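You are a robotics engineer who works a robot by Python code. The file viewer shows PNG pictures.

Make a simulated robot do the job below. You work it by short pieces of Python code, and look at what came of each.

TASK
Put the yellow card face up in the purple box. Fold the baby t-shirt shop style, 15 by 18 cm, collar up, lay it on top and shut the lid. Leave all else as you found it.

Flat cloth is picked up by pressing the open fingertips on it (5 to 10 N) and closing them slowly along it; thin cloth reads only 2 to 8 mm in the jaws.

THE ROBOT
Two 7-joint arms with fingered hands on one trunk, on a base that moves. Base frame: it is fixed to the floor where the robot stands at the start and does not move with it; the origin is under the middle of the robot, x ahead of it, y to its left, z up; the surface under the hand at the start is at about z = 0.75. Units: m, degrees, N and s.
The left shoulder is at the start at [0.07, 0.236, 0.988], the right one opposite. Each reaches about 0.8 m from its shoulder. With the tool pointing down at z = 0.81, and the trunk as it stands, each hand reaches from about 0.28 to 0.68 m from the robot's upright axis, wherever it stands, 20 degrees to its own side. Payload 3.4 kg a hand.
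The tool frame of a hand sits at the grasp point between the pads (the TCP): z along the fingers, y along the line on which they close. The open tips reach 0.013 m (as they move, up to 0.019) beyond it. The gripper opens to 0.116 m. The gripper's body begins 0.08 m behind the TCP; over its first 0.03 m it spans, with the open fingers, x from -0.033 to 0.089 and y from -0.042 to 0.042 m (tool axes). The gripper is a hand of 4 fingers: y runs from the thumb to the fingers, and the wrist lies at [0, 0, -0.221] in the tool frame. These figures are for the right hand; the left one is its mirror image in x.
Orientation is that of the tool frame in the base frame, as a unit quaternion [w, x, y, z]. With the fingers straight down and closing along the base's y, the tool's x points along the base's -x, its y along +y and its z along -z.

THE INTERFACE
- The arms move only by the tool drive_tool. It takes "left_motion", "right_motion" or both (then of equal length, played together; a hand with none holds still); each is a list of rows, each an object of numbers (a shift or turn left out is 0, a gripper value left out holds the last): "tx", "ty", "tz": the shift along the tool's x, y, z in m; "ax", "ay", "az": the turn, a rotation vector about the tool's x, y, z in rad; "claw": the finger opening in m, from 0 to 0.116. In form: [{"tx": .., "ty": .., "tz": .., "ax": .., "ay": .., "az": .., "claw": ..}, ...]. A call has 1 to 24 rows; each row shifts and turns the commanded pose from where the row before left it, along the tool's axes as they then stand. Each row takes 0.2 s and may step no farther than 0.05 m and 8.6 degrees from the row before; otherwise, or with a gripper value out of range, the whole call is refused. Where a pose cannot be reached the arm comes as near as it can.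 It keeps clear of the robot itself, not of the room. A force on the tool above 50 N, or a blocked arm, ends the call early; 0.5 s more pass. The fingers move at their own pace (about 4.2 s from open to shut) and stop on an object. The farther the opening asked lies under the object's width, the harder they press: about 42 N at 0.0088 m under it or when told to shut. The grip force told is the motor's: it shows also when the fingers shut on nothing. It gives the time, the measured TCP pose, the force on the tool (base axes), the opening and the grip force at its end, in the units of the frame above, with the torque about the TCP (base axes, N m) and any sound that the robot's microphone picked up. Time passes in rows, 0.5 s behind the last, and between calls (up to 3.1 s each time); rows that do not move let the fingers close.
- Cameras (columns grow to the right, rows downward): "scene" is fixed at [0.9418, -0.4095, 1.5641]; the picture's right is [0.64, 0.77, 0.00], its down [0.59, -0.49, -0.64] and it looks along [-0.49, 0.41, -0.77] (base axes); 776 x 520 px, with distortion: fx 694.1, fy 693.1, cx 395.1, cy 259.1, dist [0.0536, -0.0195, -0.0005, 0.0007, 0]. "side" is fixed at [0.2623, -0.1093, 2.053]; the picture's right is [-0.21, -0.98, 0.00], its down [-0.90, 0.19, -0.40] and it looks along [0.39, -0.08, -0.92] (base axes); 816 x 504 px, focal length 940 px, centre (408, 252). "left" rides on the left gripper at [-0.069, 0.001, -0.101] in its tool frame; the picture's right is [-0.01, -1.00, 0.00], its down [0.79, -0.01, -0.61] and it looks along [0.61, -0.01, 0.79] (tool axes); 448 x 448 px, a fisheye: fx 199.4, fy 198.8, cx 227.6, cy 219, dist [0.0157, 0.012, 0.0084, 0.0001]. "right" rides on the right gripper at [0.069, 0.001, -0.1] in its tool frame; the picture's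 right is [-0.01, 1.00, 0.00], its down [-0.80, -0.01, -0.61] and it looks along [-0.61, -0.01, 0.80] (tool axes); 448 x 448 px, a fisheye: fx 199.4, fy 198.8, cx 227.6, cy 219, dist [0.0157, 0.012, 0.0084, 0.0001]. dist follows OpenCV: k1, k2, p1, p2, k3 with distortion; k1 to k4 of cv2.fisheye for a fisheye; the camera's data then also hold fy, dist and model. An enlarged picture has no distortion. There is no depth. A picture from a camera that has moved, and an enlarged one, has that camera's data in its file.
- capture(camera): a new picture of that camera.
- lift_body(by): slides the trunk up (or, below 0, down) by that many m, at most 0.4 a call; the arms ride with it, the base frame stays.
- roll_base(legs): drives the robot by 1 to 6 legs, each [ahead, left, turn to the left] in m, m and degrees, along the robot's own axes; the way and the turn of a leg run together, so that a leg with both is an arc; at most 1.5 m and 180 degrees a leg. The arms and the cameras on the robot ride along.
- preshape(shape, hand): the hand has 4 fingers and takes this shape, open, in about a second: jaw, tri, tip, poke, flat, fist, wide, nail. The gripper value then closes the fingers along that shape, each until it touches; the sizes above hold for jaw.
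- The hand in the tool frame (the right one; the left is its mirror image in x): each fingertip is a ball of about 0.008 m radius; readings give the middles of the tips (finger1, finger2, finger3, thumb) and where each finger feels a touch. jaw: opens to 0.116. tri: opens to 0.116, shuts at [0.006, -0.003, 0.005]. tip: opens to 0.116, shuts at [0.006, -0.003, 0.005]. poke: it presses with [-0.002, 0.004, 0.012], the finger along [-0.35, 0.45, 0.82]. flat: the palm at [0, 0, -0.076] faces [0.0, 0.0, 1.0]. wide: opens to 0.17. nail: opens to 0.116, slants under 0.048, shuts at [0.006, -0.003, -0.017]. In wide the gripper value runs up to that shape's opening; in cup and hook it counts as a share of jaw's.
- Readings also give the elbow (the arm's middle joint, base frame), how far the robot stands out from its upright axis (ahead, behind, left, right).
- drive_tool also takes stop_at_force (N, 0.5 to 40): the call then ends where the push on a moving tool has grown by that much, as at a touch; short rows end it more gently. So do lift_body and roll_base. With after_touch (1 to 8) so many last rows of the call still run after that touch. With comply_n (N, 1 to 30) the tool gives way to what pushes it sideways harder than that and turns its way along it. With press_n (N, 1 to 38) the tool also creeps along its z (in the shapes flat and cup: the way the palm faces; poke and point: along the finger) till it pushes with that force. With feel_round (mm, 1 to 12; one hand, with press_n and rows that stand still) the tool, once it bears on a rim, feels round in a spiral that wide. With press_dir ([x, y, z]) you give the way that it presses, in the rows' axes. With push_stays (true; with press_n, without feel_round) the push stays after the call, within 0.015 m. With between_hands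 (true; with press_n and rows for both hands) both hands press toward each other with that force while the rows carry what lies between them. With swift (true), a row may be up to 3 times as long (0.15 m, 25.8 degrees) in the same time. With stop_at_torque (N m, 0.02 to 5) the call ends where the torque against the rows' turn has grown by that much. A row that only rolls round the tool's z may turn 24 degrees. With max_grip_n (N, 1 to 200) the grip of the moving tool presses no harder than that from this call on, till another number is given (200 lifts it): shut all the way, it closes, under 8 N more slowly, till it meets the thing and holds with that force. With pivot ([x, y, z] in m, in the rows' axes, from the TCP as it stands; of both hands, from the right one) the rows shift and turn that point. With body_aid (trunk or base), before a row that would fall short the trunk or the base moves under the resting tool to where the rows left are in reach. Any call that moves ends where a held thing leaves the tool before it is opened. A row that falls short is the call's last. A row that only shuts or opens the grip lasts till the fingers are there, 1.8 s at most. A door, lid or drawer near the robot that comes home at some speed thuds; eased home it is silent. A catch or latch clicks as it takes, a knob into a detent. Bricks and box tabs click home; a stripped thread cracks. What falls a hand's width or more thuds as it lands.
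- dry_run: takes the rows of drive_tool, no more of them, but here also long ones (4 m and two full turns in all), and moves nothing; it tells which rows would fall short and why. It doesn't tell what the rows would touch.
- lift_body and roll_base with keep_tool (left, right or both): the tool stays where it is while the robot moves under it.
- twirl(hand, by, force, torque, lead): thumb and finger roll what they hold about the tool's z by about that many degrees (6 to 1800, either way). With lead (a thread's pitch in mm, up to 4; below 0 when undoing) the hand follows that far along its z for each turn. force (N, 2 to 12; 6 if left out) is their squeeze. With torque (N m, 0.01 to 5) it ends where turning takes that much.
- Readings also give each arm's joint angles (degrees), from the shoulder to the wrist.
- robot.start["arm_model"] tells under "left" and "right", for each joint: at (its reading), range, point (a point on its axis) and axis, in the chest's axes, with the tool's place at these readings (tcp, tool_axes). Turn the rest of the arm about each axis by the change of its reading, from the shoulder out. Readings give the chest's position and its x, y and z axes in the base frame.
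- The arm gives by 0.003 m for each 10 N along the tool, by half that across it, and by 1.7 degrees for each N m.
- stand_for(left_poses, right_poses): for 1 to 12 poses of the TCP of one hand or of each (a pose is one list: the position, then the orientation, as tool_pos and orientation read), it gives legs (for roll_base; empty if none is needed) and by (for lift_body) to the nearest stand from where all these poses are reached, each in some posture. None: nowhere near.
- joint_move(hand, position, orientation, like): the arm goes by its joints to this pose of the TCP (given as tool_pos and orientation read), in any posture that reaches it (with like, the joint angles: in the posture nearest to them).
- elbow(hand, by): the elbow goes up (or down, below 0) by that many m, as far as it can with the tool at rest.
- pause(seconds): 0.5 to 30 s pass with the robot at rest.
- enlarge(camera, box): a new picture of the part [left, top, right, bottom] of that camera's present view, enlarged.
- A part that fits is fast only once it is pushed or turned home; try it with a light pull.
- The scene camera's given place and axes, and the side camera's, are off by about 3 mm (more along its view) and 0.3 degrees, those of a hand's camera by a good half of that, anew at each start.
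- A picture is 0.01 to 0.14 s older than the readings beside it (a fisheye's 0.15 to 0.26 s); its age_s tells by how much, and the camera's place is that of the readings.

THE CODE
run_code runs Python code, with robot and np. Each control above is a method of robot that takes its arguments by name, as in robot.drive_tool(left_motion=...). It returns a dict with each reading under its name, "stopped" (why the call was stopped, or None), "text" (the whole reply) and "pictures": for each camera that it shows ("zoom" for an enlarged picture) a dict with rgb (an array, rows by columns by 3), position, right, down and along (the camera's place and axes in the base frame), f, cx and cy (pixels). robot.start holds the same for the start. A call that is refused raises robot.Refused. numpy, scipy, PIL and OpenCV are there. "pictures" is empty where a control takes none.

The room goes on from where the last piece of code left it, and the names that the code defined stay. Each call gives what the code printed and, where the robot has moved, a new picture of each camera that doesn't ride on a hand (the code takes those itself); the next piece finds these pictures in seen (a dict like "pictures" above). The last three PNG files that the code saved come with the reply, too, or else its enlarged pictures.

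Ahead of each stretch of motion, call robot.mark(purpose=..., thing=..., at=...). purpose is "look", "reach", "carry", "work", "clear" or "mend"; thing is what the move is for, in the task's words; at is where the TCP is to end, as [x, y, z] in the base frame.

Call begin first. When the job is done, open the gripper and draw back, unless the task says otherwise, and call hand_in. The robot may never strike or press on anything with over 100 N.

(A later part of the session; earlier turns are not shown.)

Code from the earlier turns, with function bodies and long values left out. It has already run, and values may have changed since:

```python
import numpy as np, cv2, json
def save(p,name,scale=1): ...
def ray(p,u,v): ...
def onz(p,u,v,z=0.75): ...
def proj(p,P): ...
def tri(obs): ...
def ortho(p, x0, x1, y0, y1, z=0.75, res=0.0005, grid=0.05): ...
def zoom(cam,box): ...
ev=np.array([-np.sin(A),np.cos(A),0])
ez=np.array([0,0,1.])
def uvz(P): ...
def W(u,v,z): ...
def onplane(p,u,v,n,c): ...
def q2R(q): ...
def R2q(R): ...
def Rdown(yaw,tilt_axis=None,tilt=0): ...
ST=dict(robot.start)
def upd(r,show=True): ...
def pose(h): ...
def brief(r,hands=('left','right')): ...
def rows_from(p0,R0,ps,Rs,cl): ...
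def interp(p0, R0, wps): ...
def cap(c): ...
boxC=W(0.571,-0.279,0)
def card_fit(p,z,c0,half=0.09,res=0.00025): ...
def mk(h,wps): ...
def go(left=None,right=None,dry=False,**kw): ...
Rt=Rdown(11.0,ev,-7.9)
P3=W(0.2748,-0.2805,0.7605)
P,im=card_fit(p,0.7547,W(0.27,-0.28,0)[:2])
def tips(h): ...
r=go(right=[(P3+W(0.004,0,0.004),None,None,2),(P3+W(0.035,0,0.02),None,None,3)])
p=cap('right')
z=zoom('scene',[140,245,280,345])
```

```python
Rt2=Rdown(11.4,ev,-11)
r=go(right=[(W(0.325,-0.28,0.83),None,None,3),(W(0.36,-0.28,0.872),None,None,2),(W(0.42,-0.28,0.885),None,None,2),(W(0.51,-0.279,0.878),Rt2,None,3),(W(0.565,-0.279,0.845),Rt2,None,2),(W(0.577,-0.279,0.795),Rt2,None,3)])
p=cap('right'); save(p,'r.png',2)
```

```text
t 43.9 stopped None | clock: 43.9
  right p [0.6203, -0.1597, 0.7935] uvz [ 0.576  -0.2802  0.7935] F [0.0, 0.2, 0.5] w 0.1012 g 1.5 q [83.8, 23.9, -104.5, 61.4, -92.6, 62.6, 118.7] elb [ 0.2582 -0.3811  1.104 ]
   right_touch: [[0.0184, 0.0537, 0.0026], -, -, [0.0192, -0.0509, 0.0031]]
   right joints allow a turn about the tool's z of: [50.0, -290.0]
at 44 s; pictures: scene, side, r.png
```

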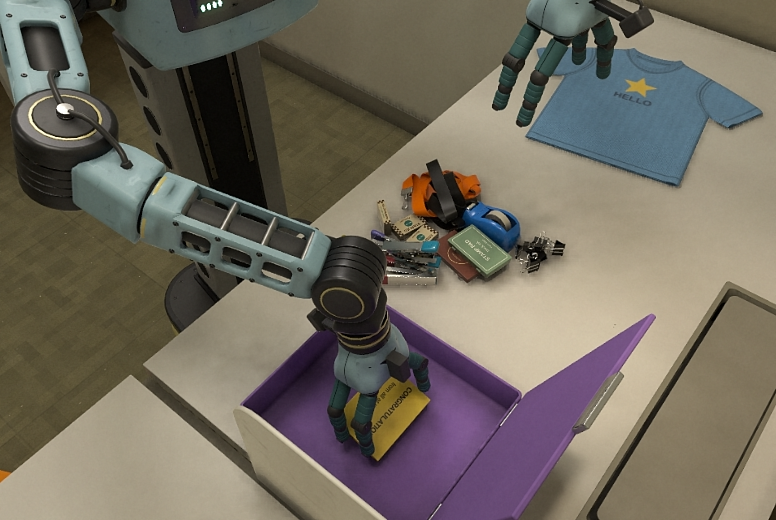

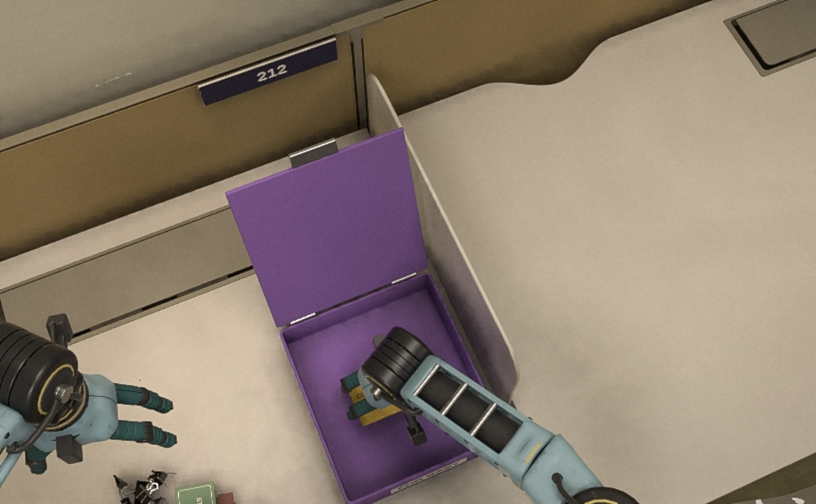

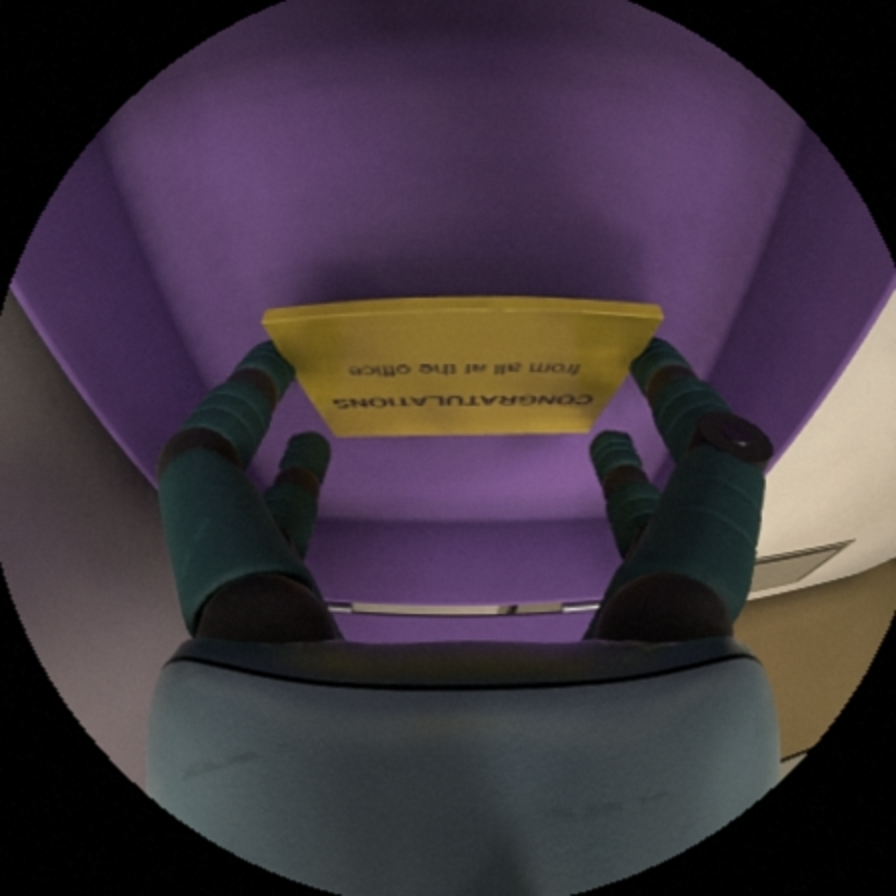

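```python
r=go(right=[(W(0.575,-0.279,0.772),None,None,5)],stop_at_force=3)
print(tips('right'))
robot.mark(purpose='clear',thing='yellow card',at=[float(x) for x in W(0.56,-0.279,0.87)])
r=go(right=[(None,None,0.116,1),(None,None,0.116,1),(W(0.572,-0.279,0.80),None,0.116,2),(W(0.555,-0.275,0.87),None,0.116,2)])
p=cap('right'); save(p,'r.png',2)
```

```text
t 45.5 stopped None | clock: 45.5
  right p [0.618, -0.1598, 0.7709] uvz [ 0.5737 -0.2798  0.7709] F [0.5, 0.9, 1.9] w 0.1012 g 5.0 q [81.4, 23.0, -105.0, 59.7, -93.4, 60.3, 118.5] elb [ 0.258 -0.377  1.092]
   right_touch: [[0.0189, 0.0544, 0.0049], [-0.0171, 0.0548, 0.0132], [-0.0173, -0.051, 0.0119], [0.0188, -0.052, 0.004]]
   right joints allow a turn about the tool's z of: [50.0, -290.0]
[array([ 0.5559, -0.2192,  0.7619]), array([ 0.5942, -0.2247,  0.7683]), array([ 0.5932, -0.3346,  0.7688]), array([ 0.5559, -0.3366,  0.7625])]
t 48.0 stopped None | clock: 48.0
  right p [0.5976, -0.1604, 0.8688] uvz [ 0.5536 -0.2763  0.8688] F [0.5, 0.8, -0.2] w 0.1156 g 0.0 q [92.0, 31.5, -102.4, 76.3, -92.3, 70.3, 124.6] elb [ 0.2408 -0.4113  1.142 ]
   right joints allow a turn about the tool's z of: [40.0, -290.0]
at 48 s; pictures: scene, side, r.png
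```

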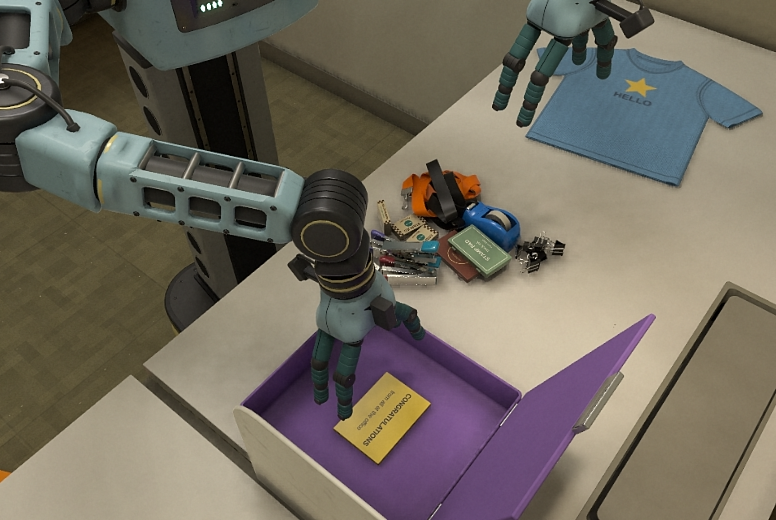

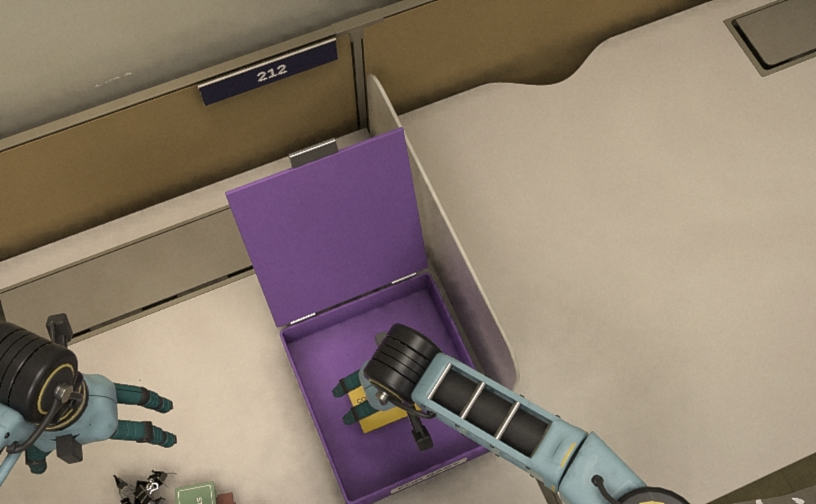

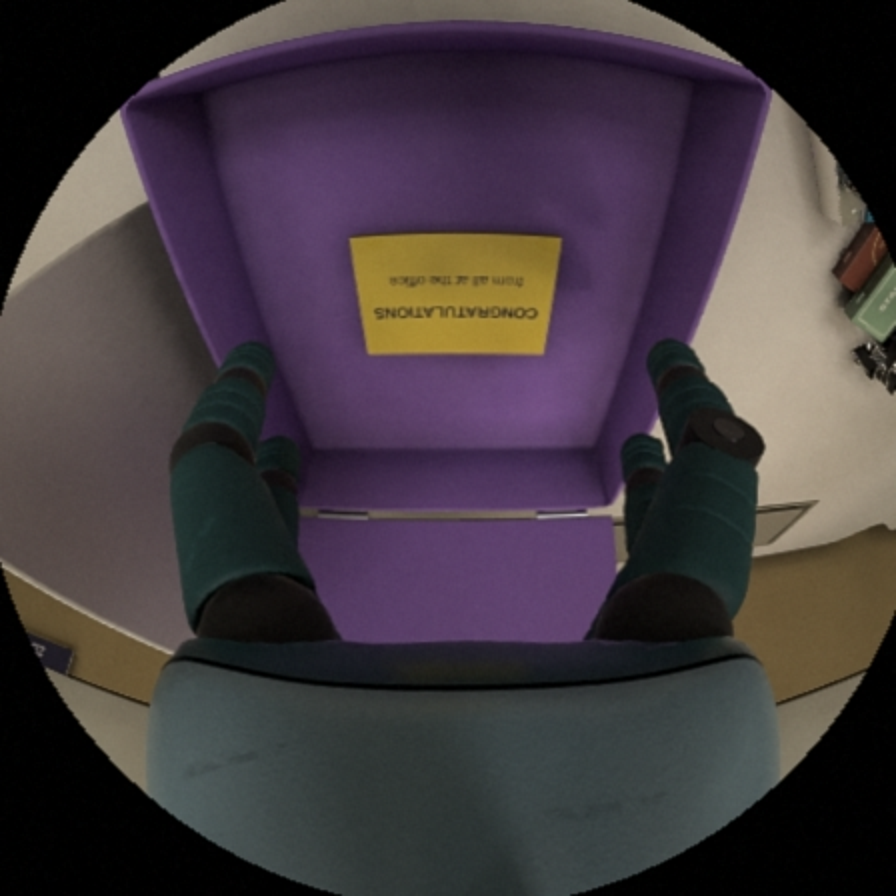

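```python
P,im=card_fit(p,0.758,boxC[:2]); print(uvz(P.mean(0)))
for uv in [(205,95),(692,82),(313,447),(595,447)]: print('floor',uvz(onz(p,uv[0]/2,uv[1]/2,0.753)))
for uv in [(128,108),(768,88),(612,504)]: print('rim',uvz(onz(p,uv[0]/2,uv[1]/2,0.81)))
save(zoom('scene',[610,150,710,200]),'a.png')
save(zoom('scene',[690,85,776,140]),'b.png')
save(zoom('scene',[615,35,705,95]),'c.png')
```

```text
[ 0.5719 -0.2771  0.758 ]
floor [ 0.4485 -0.3931  0.753 ]
floor [ 0.4474 -0.1658  0.753 ]
floor [ 0.7036 -0.3947  0.753 ]
floor [ 0.7062 -0.1651  0.753 ]
rim [ 0.4487 -0.3932  0.81  ]
rim [ 0.447  -0.1658  0.81  ]
rim [ 0.703  -0.1654  0.81  ]
at 48 s; pictures: a.png, b.png, c.png
```

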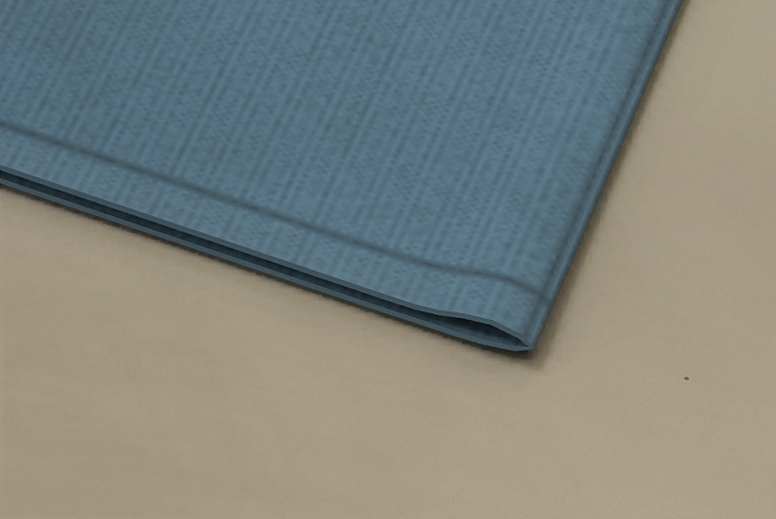

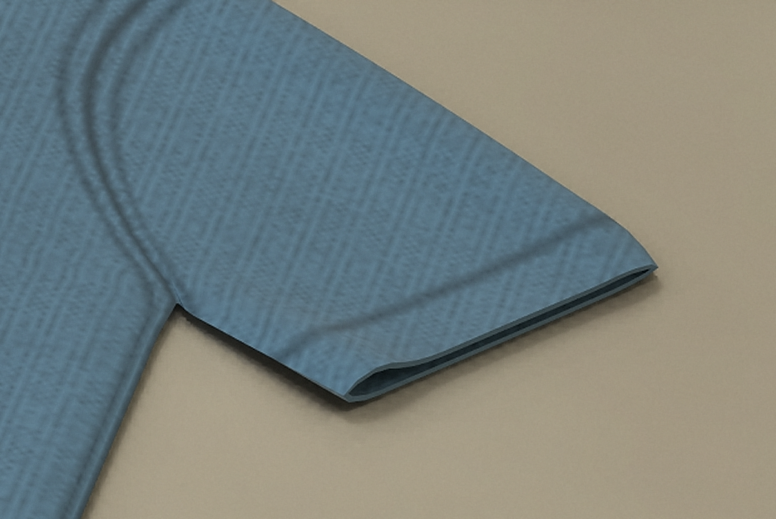

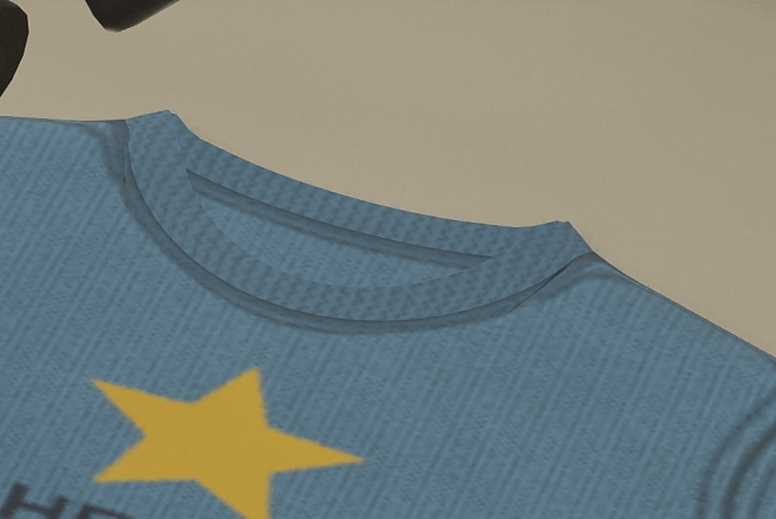

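```python
robot.mark(purpose='reach',thing='baby t-shirt',at=[0.558,0.35,0.869])
r=brief(robot.roll_base(legs=[[-0.002,0.283,22.0]]))
CMD={}
print(r['robot x, y, heading'],r['stands out'])
pL=cap('left'); pR=cap('right'); save(pL,'l.png',2); save(pR,'r.png',2)
```

```text
t 50.4 stopped None | clock: 50.4
  left p [0.389, 0.631, 1.0786] uvz [0.507  0.5408 1.0786] F [-0.7, -0.3, -0.4] w 0.1159 g 0.0 q [128.3, 22.1, -123.1, 69.3, -51.8, 89.1, -53.5] elb [0.2187 0.6484 1.289 ]
  right p [0.556, 0.3594, 0.8689] uvz [0.6165 0.2413 0.8689] F [0.3, 0.7, -0.8] w 0.1156 g 0.0 q [92.0, 31.4, -102.3, 76.1, -92.2, 70.3, 124.6] elb [ 0.3799 -0.0038  1.142 ]
[-0.0572, 0.2757, 22.6] [0.64, 0.26, 0.4, 0.43]
at 50 s; pictures: scene, side, l.png, r.png
```

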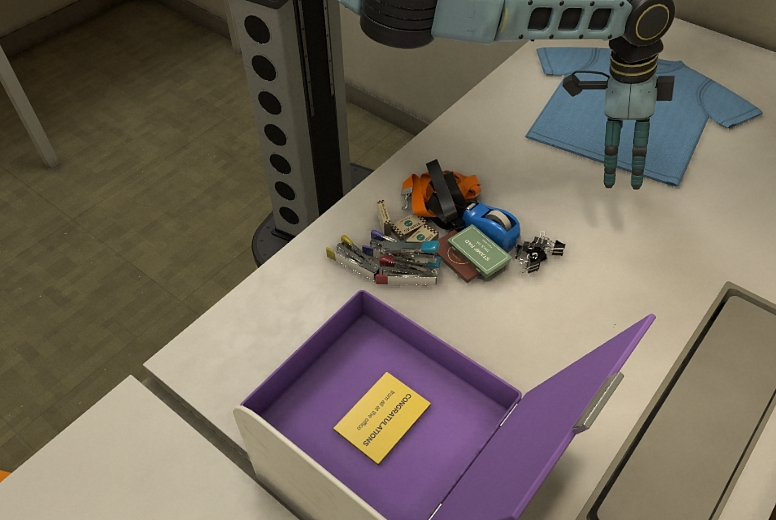

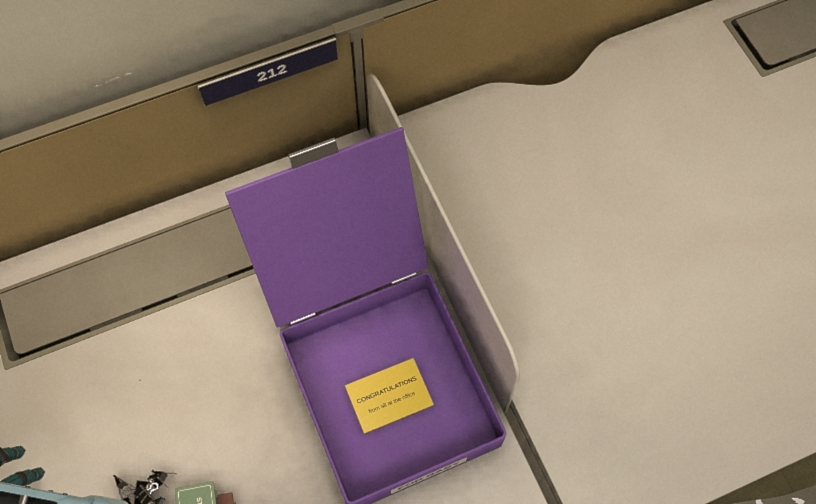

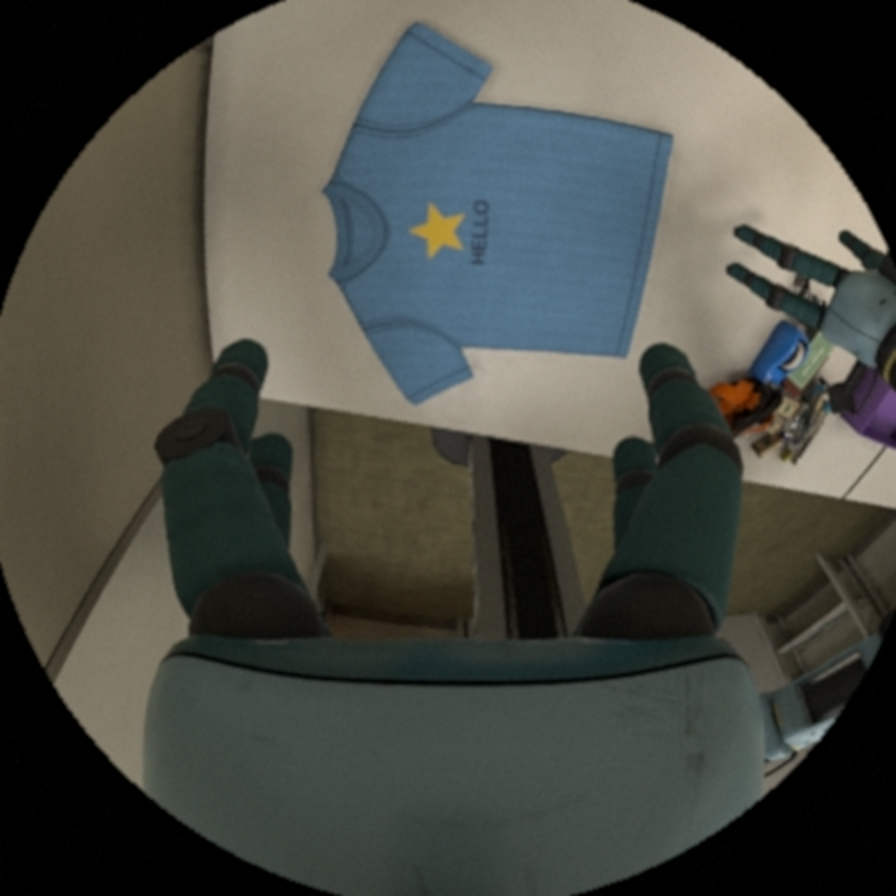

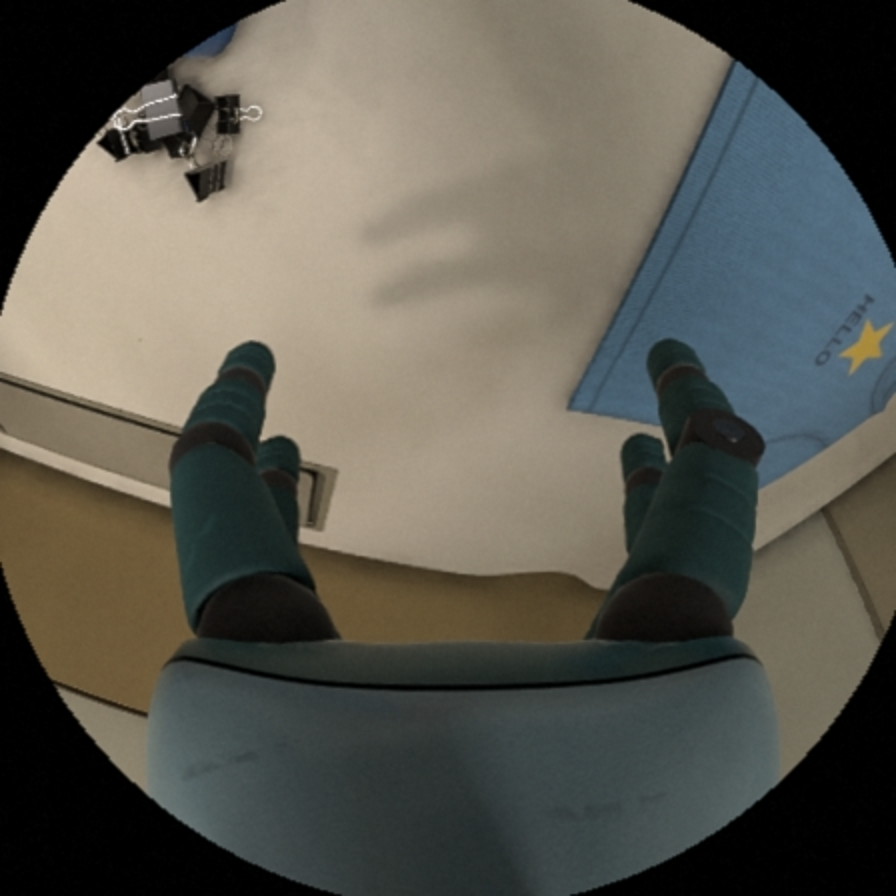

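```python
pts=dict(hemF=(673,135),hemN=(627,357),pitF=(474,102),pitN=(464,348),slF2=(418,22),slF1=(493,68),slN2=(415,405),slN1=(472,377),colF=(323,189),colN=(329,274),star=(438,231))
Q={k:onz(pL,v[0]/2-0.25,v[1]/2-0.25,0.753) for k,v in pts.items()}
H0=(Q['hemF']+Q['hemN'])/2; C0=(Q['colF']+Q['colN'])/2
et=(C0-H0)/np.linalg.norm(C0-H0); es=np.cross(et,ez); B=np.degrees(np.arctan2(es[1],es[0])); print(H0,B)
H0[2]=0
def SH(s,t,z): return H0+s*es+t*et+z*ez
def stz(P): d=np.array(P)-H0; return np.array([d@es,d@et,d[2]])
for k in Q: print(k,stz(Q[k]))
def orthoF(p,O,e1,e2,a0,a1,b0,b1,res=0.0005,grid=0.05):
    # picture: up=e1, left=e2
    aa=np.arange(a1,a0,-res); bb=np.arange(b1,b0,-res)
    X,Y=np.meshgrid(aa,bb,indexing='ij')
    PP=O+X.reshape(-1,1)*e1+Y.reshape(-1,1)*e2
    uv=proj(p,PP).reshape(X.shape+(2,)).astype(np.float32)
    im=cv2.remap(np.ascontiguousarray(p['rgb']),uv[...,0],uv[...,1],cv2.INTER_CUBIC)
    if grid:
        ov=im.copy()
        for g in np.arange(np.ceil(a0/grid)*grid,a1,grid):
            r=int(round((a1-g)/res)); cv2.line(ov,(0,r),(im.shape[1],r),(255,0,0),1)
            for I in(im,ov): cv2.putText(I,'%.3f'%g,(2,r-2),0,0.38,(255,0,0),1)
        for g in np.arange(np.ceil(b0/grid)*grid,b1,grid):
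            c=int(round((b1-g)/res)); cv2.line(ov,(c,0),(c,im.shape[0]),(255,0,0),1)
            for I in(im,ov): cv2.putText(I,'%.3f'%g,(c+2,12),0,0.38,(255,0,0),1)
        im=cv2.addWeighted(im,0.72,ov,0.28,0)
    return im
def oshirt(p,z=0.754,s0=-0.25,s1=0.25,t0=-0.06,t1=0.41,res=0.0005,grid=0.025): return orthoF(p,H0+ez*z,es,et,s0,s1,t0,t1,res,grid)
save(oshirt(pL),'o.png')
for uv in [(160,485),(48,675)]: print(ray(pL,uv[0]/2,uv[1]/2))
for uv in [(312,420),(314,540)]: print('floor line',uvz(onz(pL,uv[0]/2,uv[1]/2,0)))
RS=Rdown(90+B)
go(left=[(SH(-0.075,0.285,0.77),RS,0.07,14)],right=[(SH(-0.075,0.031,0.77),RS,0.07,14)],dry=True)
```

```text
[0.4777 0.4319 0.753 ] 21.049737504774356
hemF [ 0.1335 -0.0004  0.753 ]
hemN [-0.1335  0.0004  0.753 ]
pitF [0.134  0.2059 0.753 ]
pitN [-0.136   0.2035  0.753 ]
slF2 [0.215  0.2611 0.753 ]
slF1 [0.1701 0.1897 0.753 ]
slN2 [-0.2175  0.2619  0.753 ]
slN1 [-0.1744  0.1919  0.753 ]
colF [0.047  0.3553 0.753 ]
colN [-0.047   0.3552  0.753 ]
star [-0.001   0.2363  0.753 ]
(array([0.4527, 0.6582, 1.1791]), array([-0.7535,  0.4014, -0.5207]))
(array([0.4527, 0.6582, 1.1791]), array([-0.8809,  0.4684, -0.0684]))
floor line [-0.3383  0.9154  0.    ]
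floor line [-1.0923  0.9351  0.    ]
every row is in reach
left fingertips at the last pose, as now bent (base frame): [[0.236, 0.664, 0.765], [0.25, 0.629, 0.765], [0.373, 0.676, 0.766], [0.36, 0.712, 0.766]]
right fingertips at the last pose, as now bent (base frame): [[0.342, 0.392, 0.766], [0.328, 0.427, 0.766], [0.451, 0.475, 0.766], [0.465, 0.439, 0.766]]
at 50 s; pictures: scene, side, o.png
```

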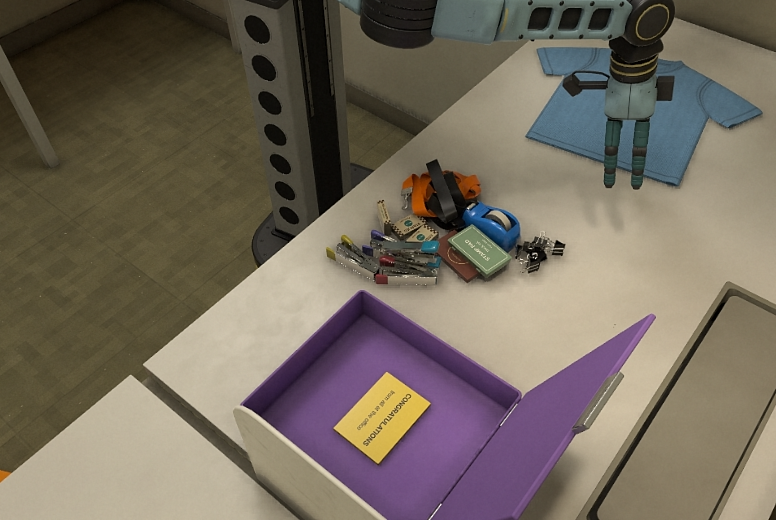

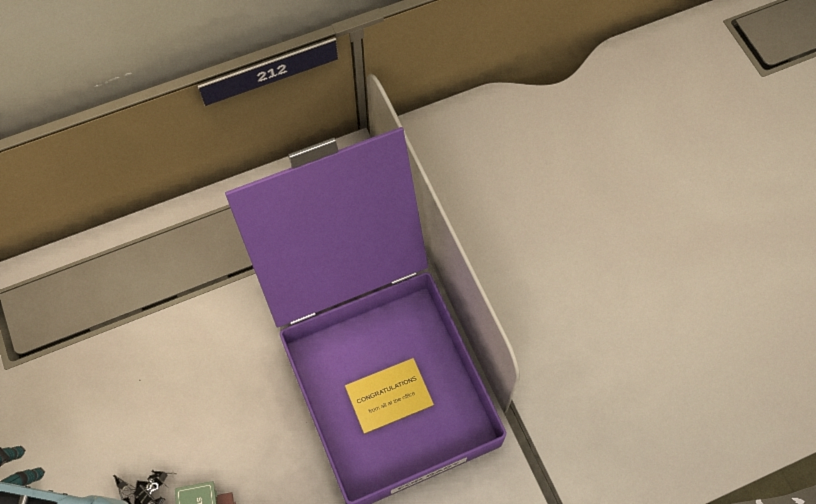

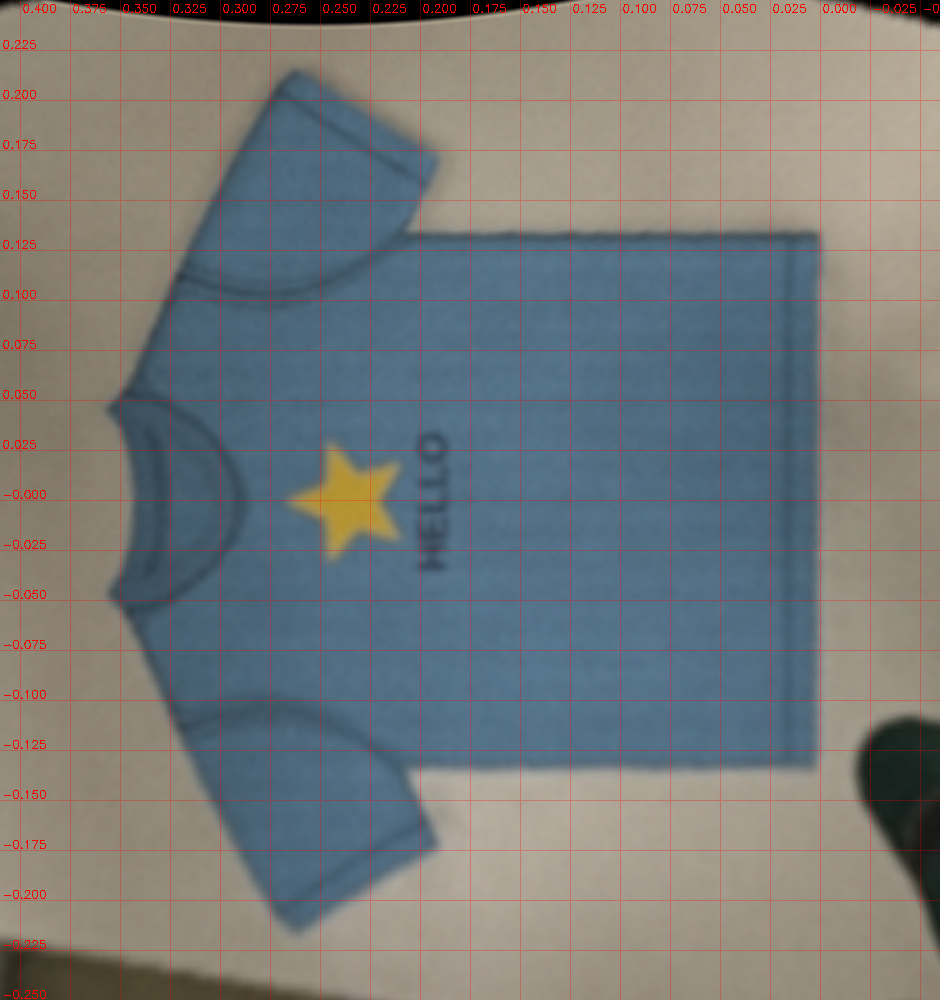

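```python
GL=SH(-0.075,0.279,0); GR=SH(-0.075,0.032,0)
robot.mark(purpose='reach',thing='baby t-shirt',at=[float(x) for x in GL+ez*0.767])
r=go(left=[(GL+ez*0.83,Rdown(90+B-8),0.07,11),(GL+ez*0.776,RS,0.07,3)],right=[(GR+ez*0.81,Rdown(90+B-8),0.07,11),(GR+ez*0.776,RS,0.07,3)],max_grip_n=30)
print(r['stands out'])
pL=cap('left'); pR=cap('right'); save(pL,'l.png',2); save(pR,'r.png',2)
```

```text
t 54.6 stopped None | clock: 54.6
  left p [0.3071, 0.664, 0.7767] uvz [0.4333 0.5894 0.7767] F [0.0, 0.3, -0.7] w 0.0691 g 0.0 q [96.2, 42.2, -123.7, 94.2, -87.1, 59.9, 48.4] elb [0.2062 0.7326 1.149 ]
  right p [0.3963, 0.4338, 0.777] uvz [0.4748 0.3461 0.777 ] F [0.3, 0.9, 0.9] w 0.0716 g 0.0 q [83.4, 15.4, -106.8, 80.9, -93.5, 70.6, 68.5] elb [0.3858 0.0705 1.102 ]
   left joints allow a turn about the tool's z of: [220.0, -120.0]
   right joints allow a turn about the tool's z of: [100.0, -240.0]
[0.55, 0.26, 0.48, 0.35]
at 55 s; pictures: scene, side, l.png, r.png
```

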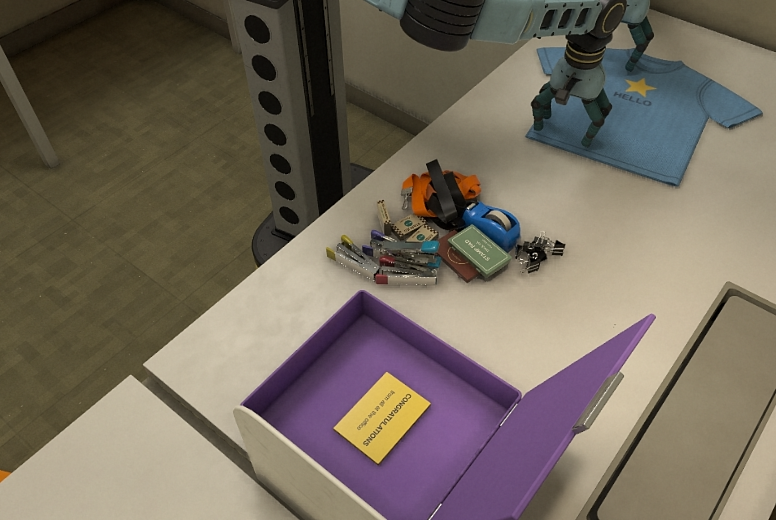

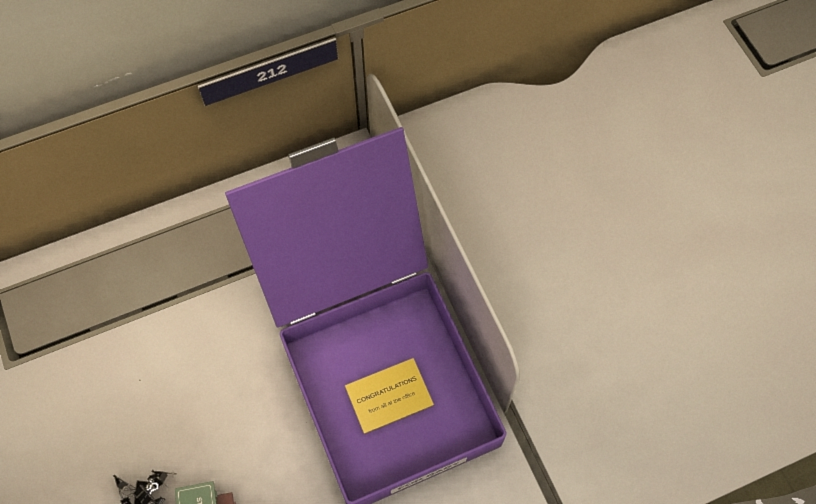

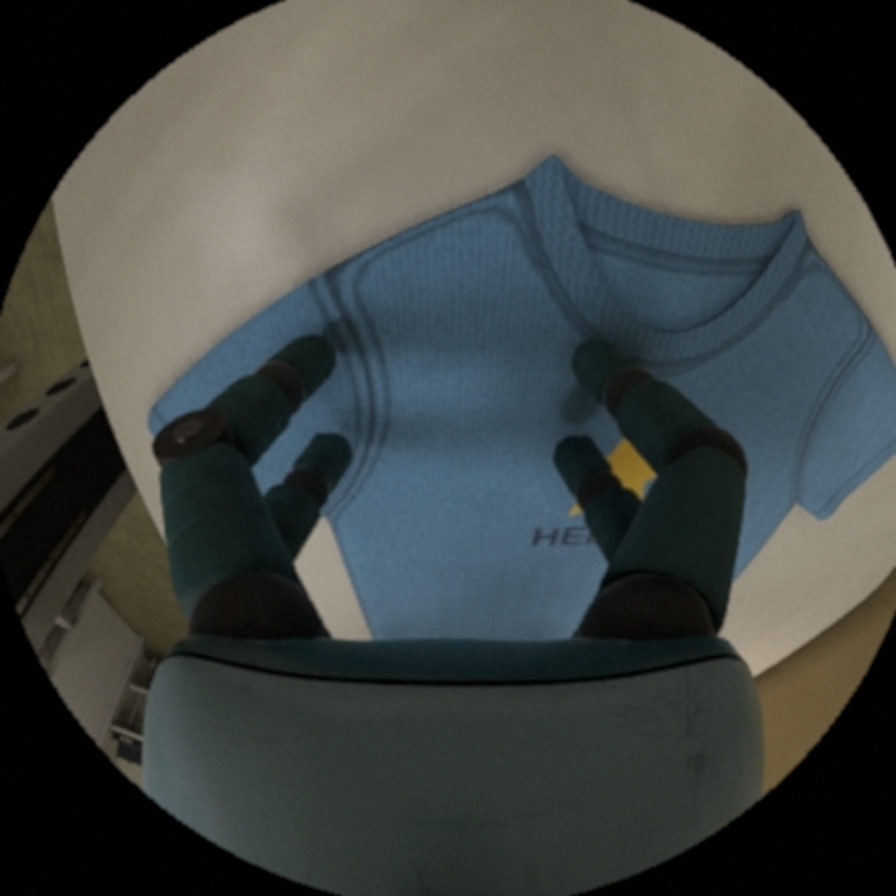

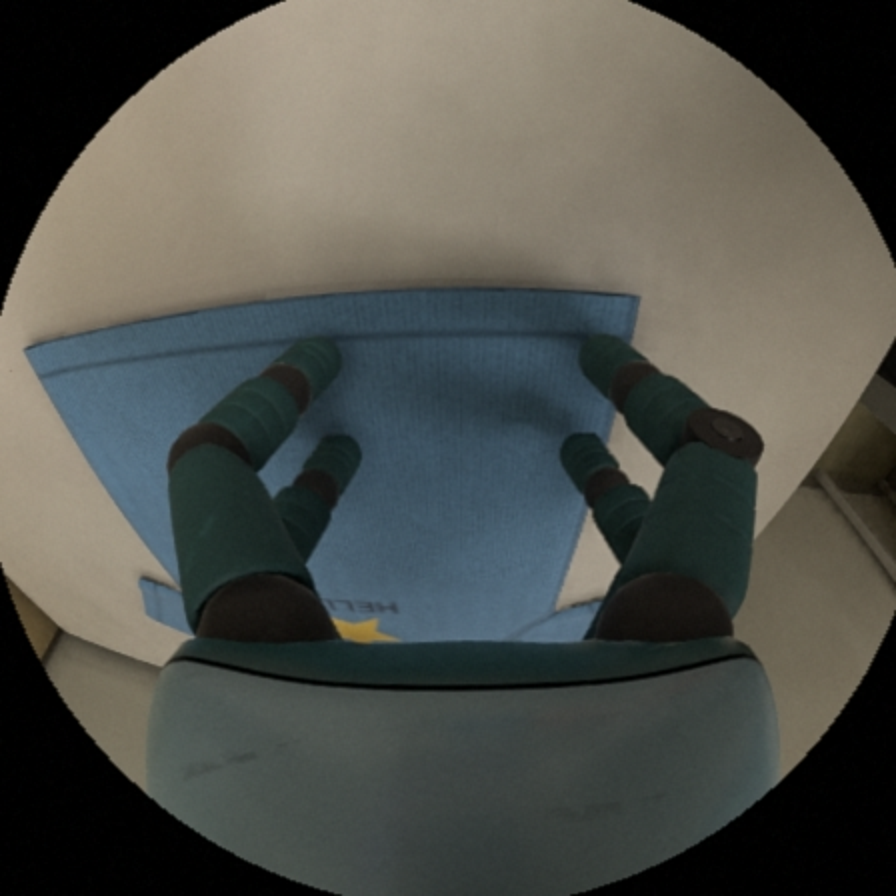

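```python
w=[(GL+ez*0.768,RS,0.07,2)]; w2=[(GR+ez*0.768,RS,0.07,2)]
r=go(left=w,right=w2)
rows=[{},{},{},{}]+[{'claw':float(c)} for c in np.arange(0.066,0.033,-0.004)]
r=brief(robot.drive_tool(left_motion=rows,right_motion=rows,press_n=7)); CMD={}
pL=cap('left'); pR=cap('right'); save(pL,'l.png',2); save(pR,'r.png',2)
save(zoom('scene',[510,80,650,180]),'z.png')
```

```text
t 55.4 stopped None | clock: 55.4
  left p [0.3073, 0.6643, 0.7689] uvz [0.4336 0.5897 0.7689] F [-0.6, 0.0, -0.3] w 0.0691 g 0.0 q [95.2, 41.7, -123.8, 93.4, -87.5, 59.1, 48.3] elb [0.208  0.7312 1.145 ]
  right p [0.3965, 0.4341, 0.7685] uvz [0.4751 0.3463 0.7685] F [0.1, 0.6, 0.3] w 0.0716 g 0.1 q [82.5, 14.9, -107.2, 79.8, -93.9, 69.9, 68.2] elb [0.3842 0.0729 1.097 ]
   left joints allow a turn about the tool's z of: [220.0, -120.0]
   right joints allow a turn about the tool's z of: [100.0, -240.0]
t 62.2 stopped None | clock: 62.2
  left p [0.308, 0.6648, 0.7609] uvz [0.4344 0.59   0.7609] F [-0.4, 0.2, 1.5] w 0.0241 g 15.6 q [94.0, 41.1, -123.8, 92.2, -87.8, 58.5, 48.0] elb [0.2097 0.7298 1.14  ]
  right p [0.3969, 0.4344, 0.7617] uvz [0.4755 0.3466 0.7617] F [-0.1, 1.1, 1.7] w 0.0234 g 14.7 q [81.8, 14.5, -107.5, 79.0, -94.5, 69.3, 68.1] elb [0.3837 0.075  1.093 ]
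   left joints allow a turn about the tool's z of: [220.0, -120.0]
   right joints allow a turn about the tool's z of: [100.0, -240.0]
at 63 s; pictures: scene, side, l.png, r.png, z.png
```

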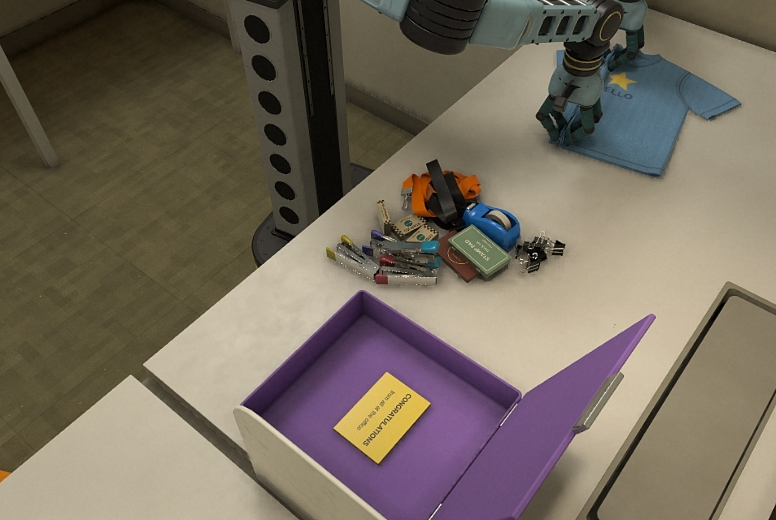

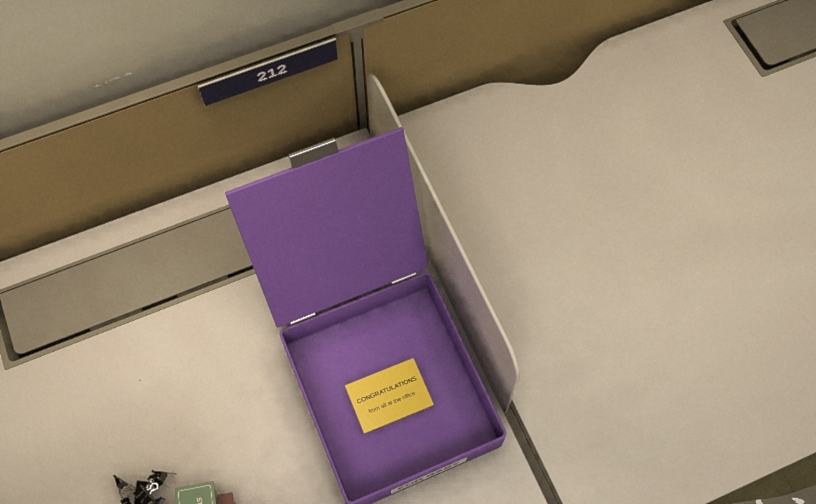

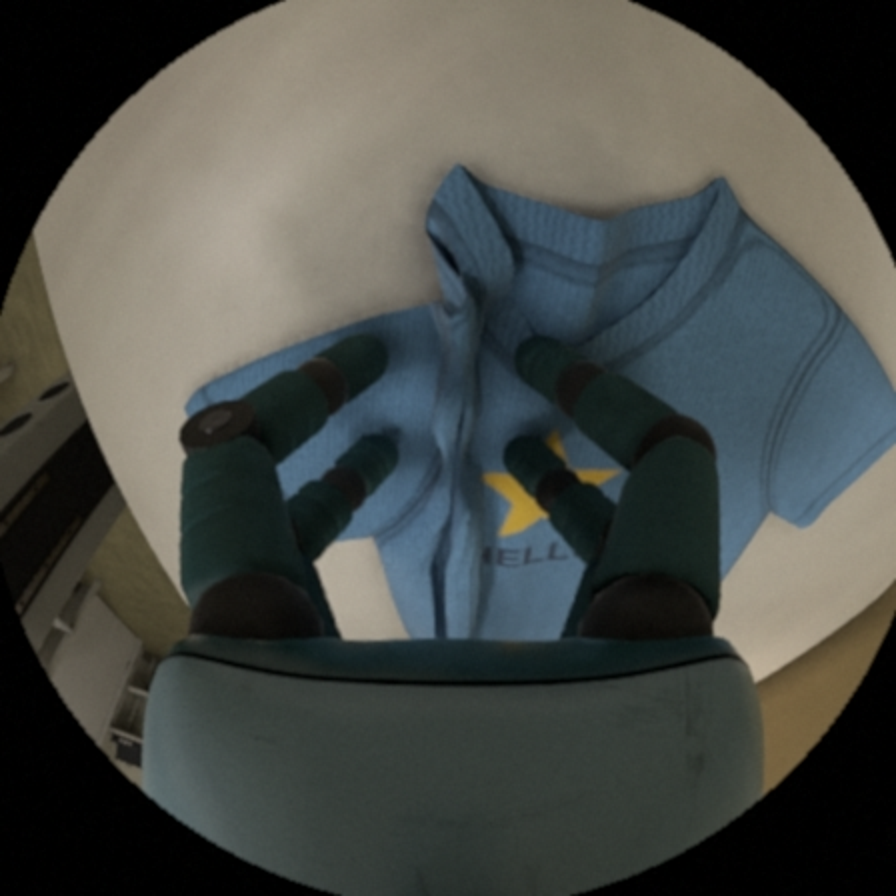

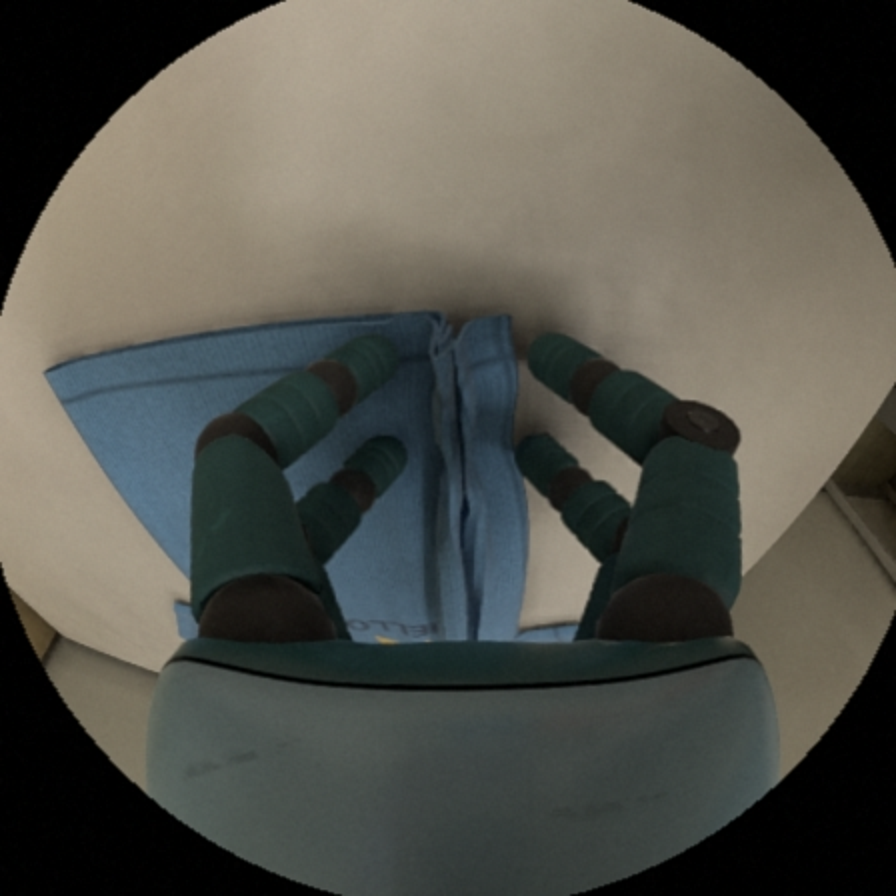

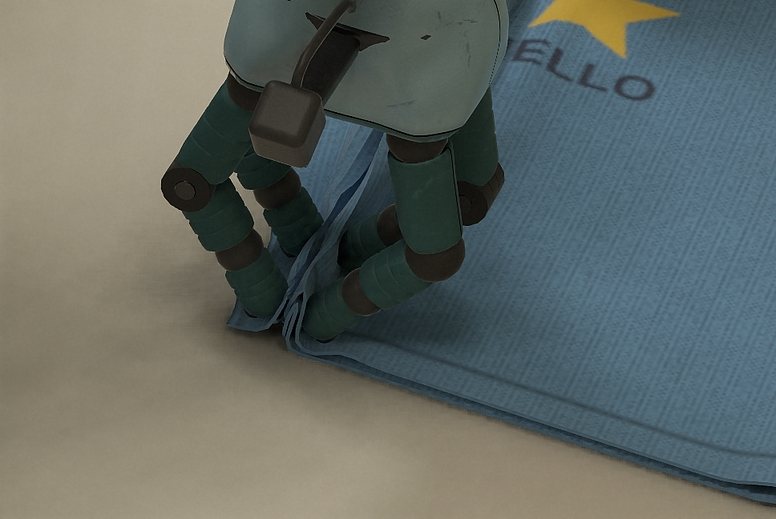

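```python
print(r['text'])
pL=cap('left'); pR=cap('right'); save(pR,'r.png',2)
save(zoom('scene',[535,115,595,160]),'z.png')
save(zoom('right',[180,130,280,230]),'z2.png',1.6)
```

```text
clock: 62.2
left_tool_pos: [0.308, 0.6648, 0.7609]
left_orientation: [0.002, 0.824, -0.566, 0.002]
left_wrist_force: [-0.4, 0.2, 1.5]
left_mean force: [-0.46, 0.15, 5.42]
left_wrist_torque: [-0.11, -0.08, 0.02]
left_width: 0.0241
left_finger_force: 15.6
left_shape: jaw
left_fingertips: [[-0.0187, 0.0084, -0.001], [0.0189, 0.0107, 0.0007], [0.0189, -0.009, -0.001], [-0.0186, -0.0105, -0.0003]]
left_joint angles: [94.0, 41.1, -123.8, 92.2, -87.8, 58.5, 48.0]
left_elbow: [0.06, 0.757, 1.14]
right_tool_pos: [0.3969, 0.4344, 0.7617]
right_orientation: [0.001, 0.824, -0.566, 0.0]
right_wrist_force: [-0.1, 1.1, 1.7]
right_mean force: [-0.17, 0.94, 5.23]
right_wrist_torque: [-0.13, -0.06, -0.02]
right_width: 0.0234
right_finger_force: 14.7
right_shape: jaw
right_fingertips: [[0.0192, 0.0078, -0.0015], [-0.0186, 0.0089, 0.0], [-0.0206, -0.0089, 0.0002], [0.0189, -0.0122, 0.0001]]
right_joint angles: [81.8, 14.5, -107.5, 79.0, -94.5, 69.3, 68.1]
right_elbow: [0.361, 0.15, 1.093]
left joints allow a turn about the tool's z of: [220.0, -120.0]
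right joints allow a turn about the tool's z of: [100.0, -240.0]
trunk travel left (down, up): [-0.646, 0.294]
robot x, y, heading: [-0.0573, 0.2757, 22.6]
stands out: [0.54, 0.26, 0.48, 0.35]
chest position: [-0.054, 0.2793, 1.1404]
chest axes: [[0.9235, 0.3837, -0.0032], [-0.3837, 0.9235, -0.0007], [0.0027, 0.0019, 1.0]]
at 63 s; pictures: r.png, z.png, z2.png
```

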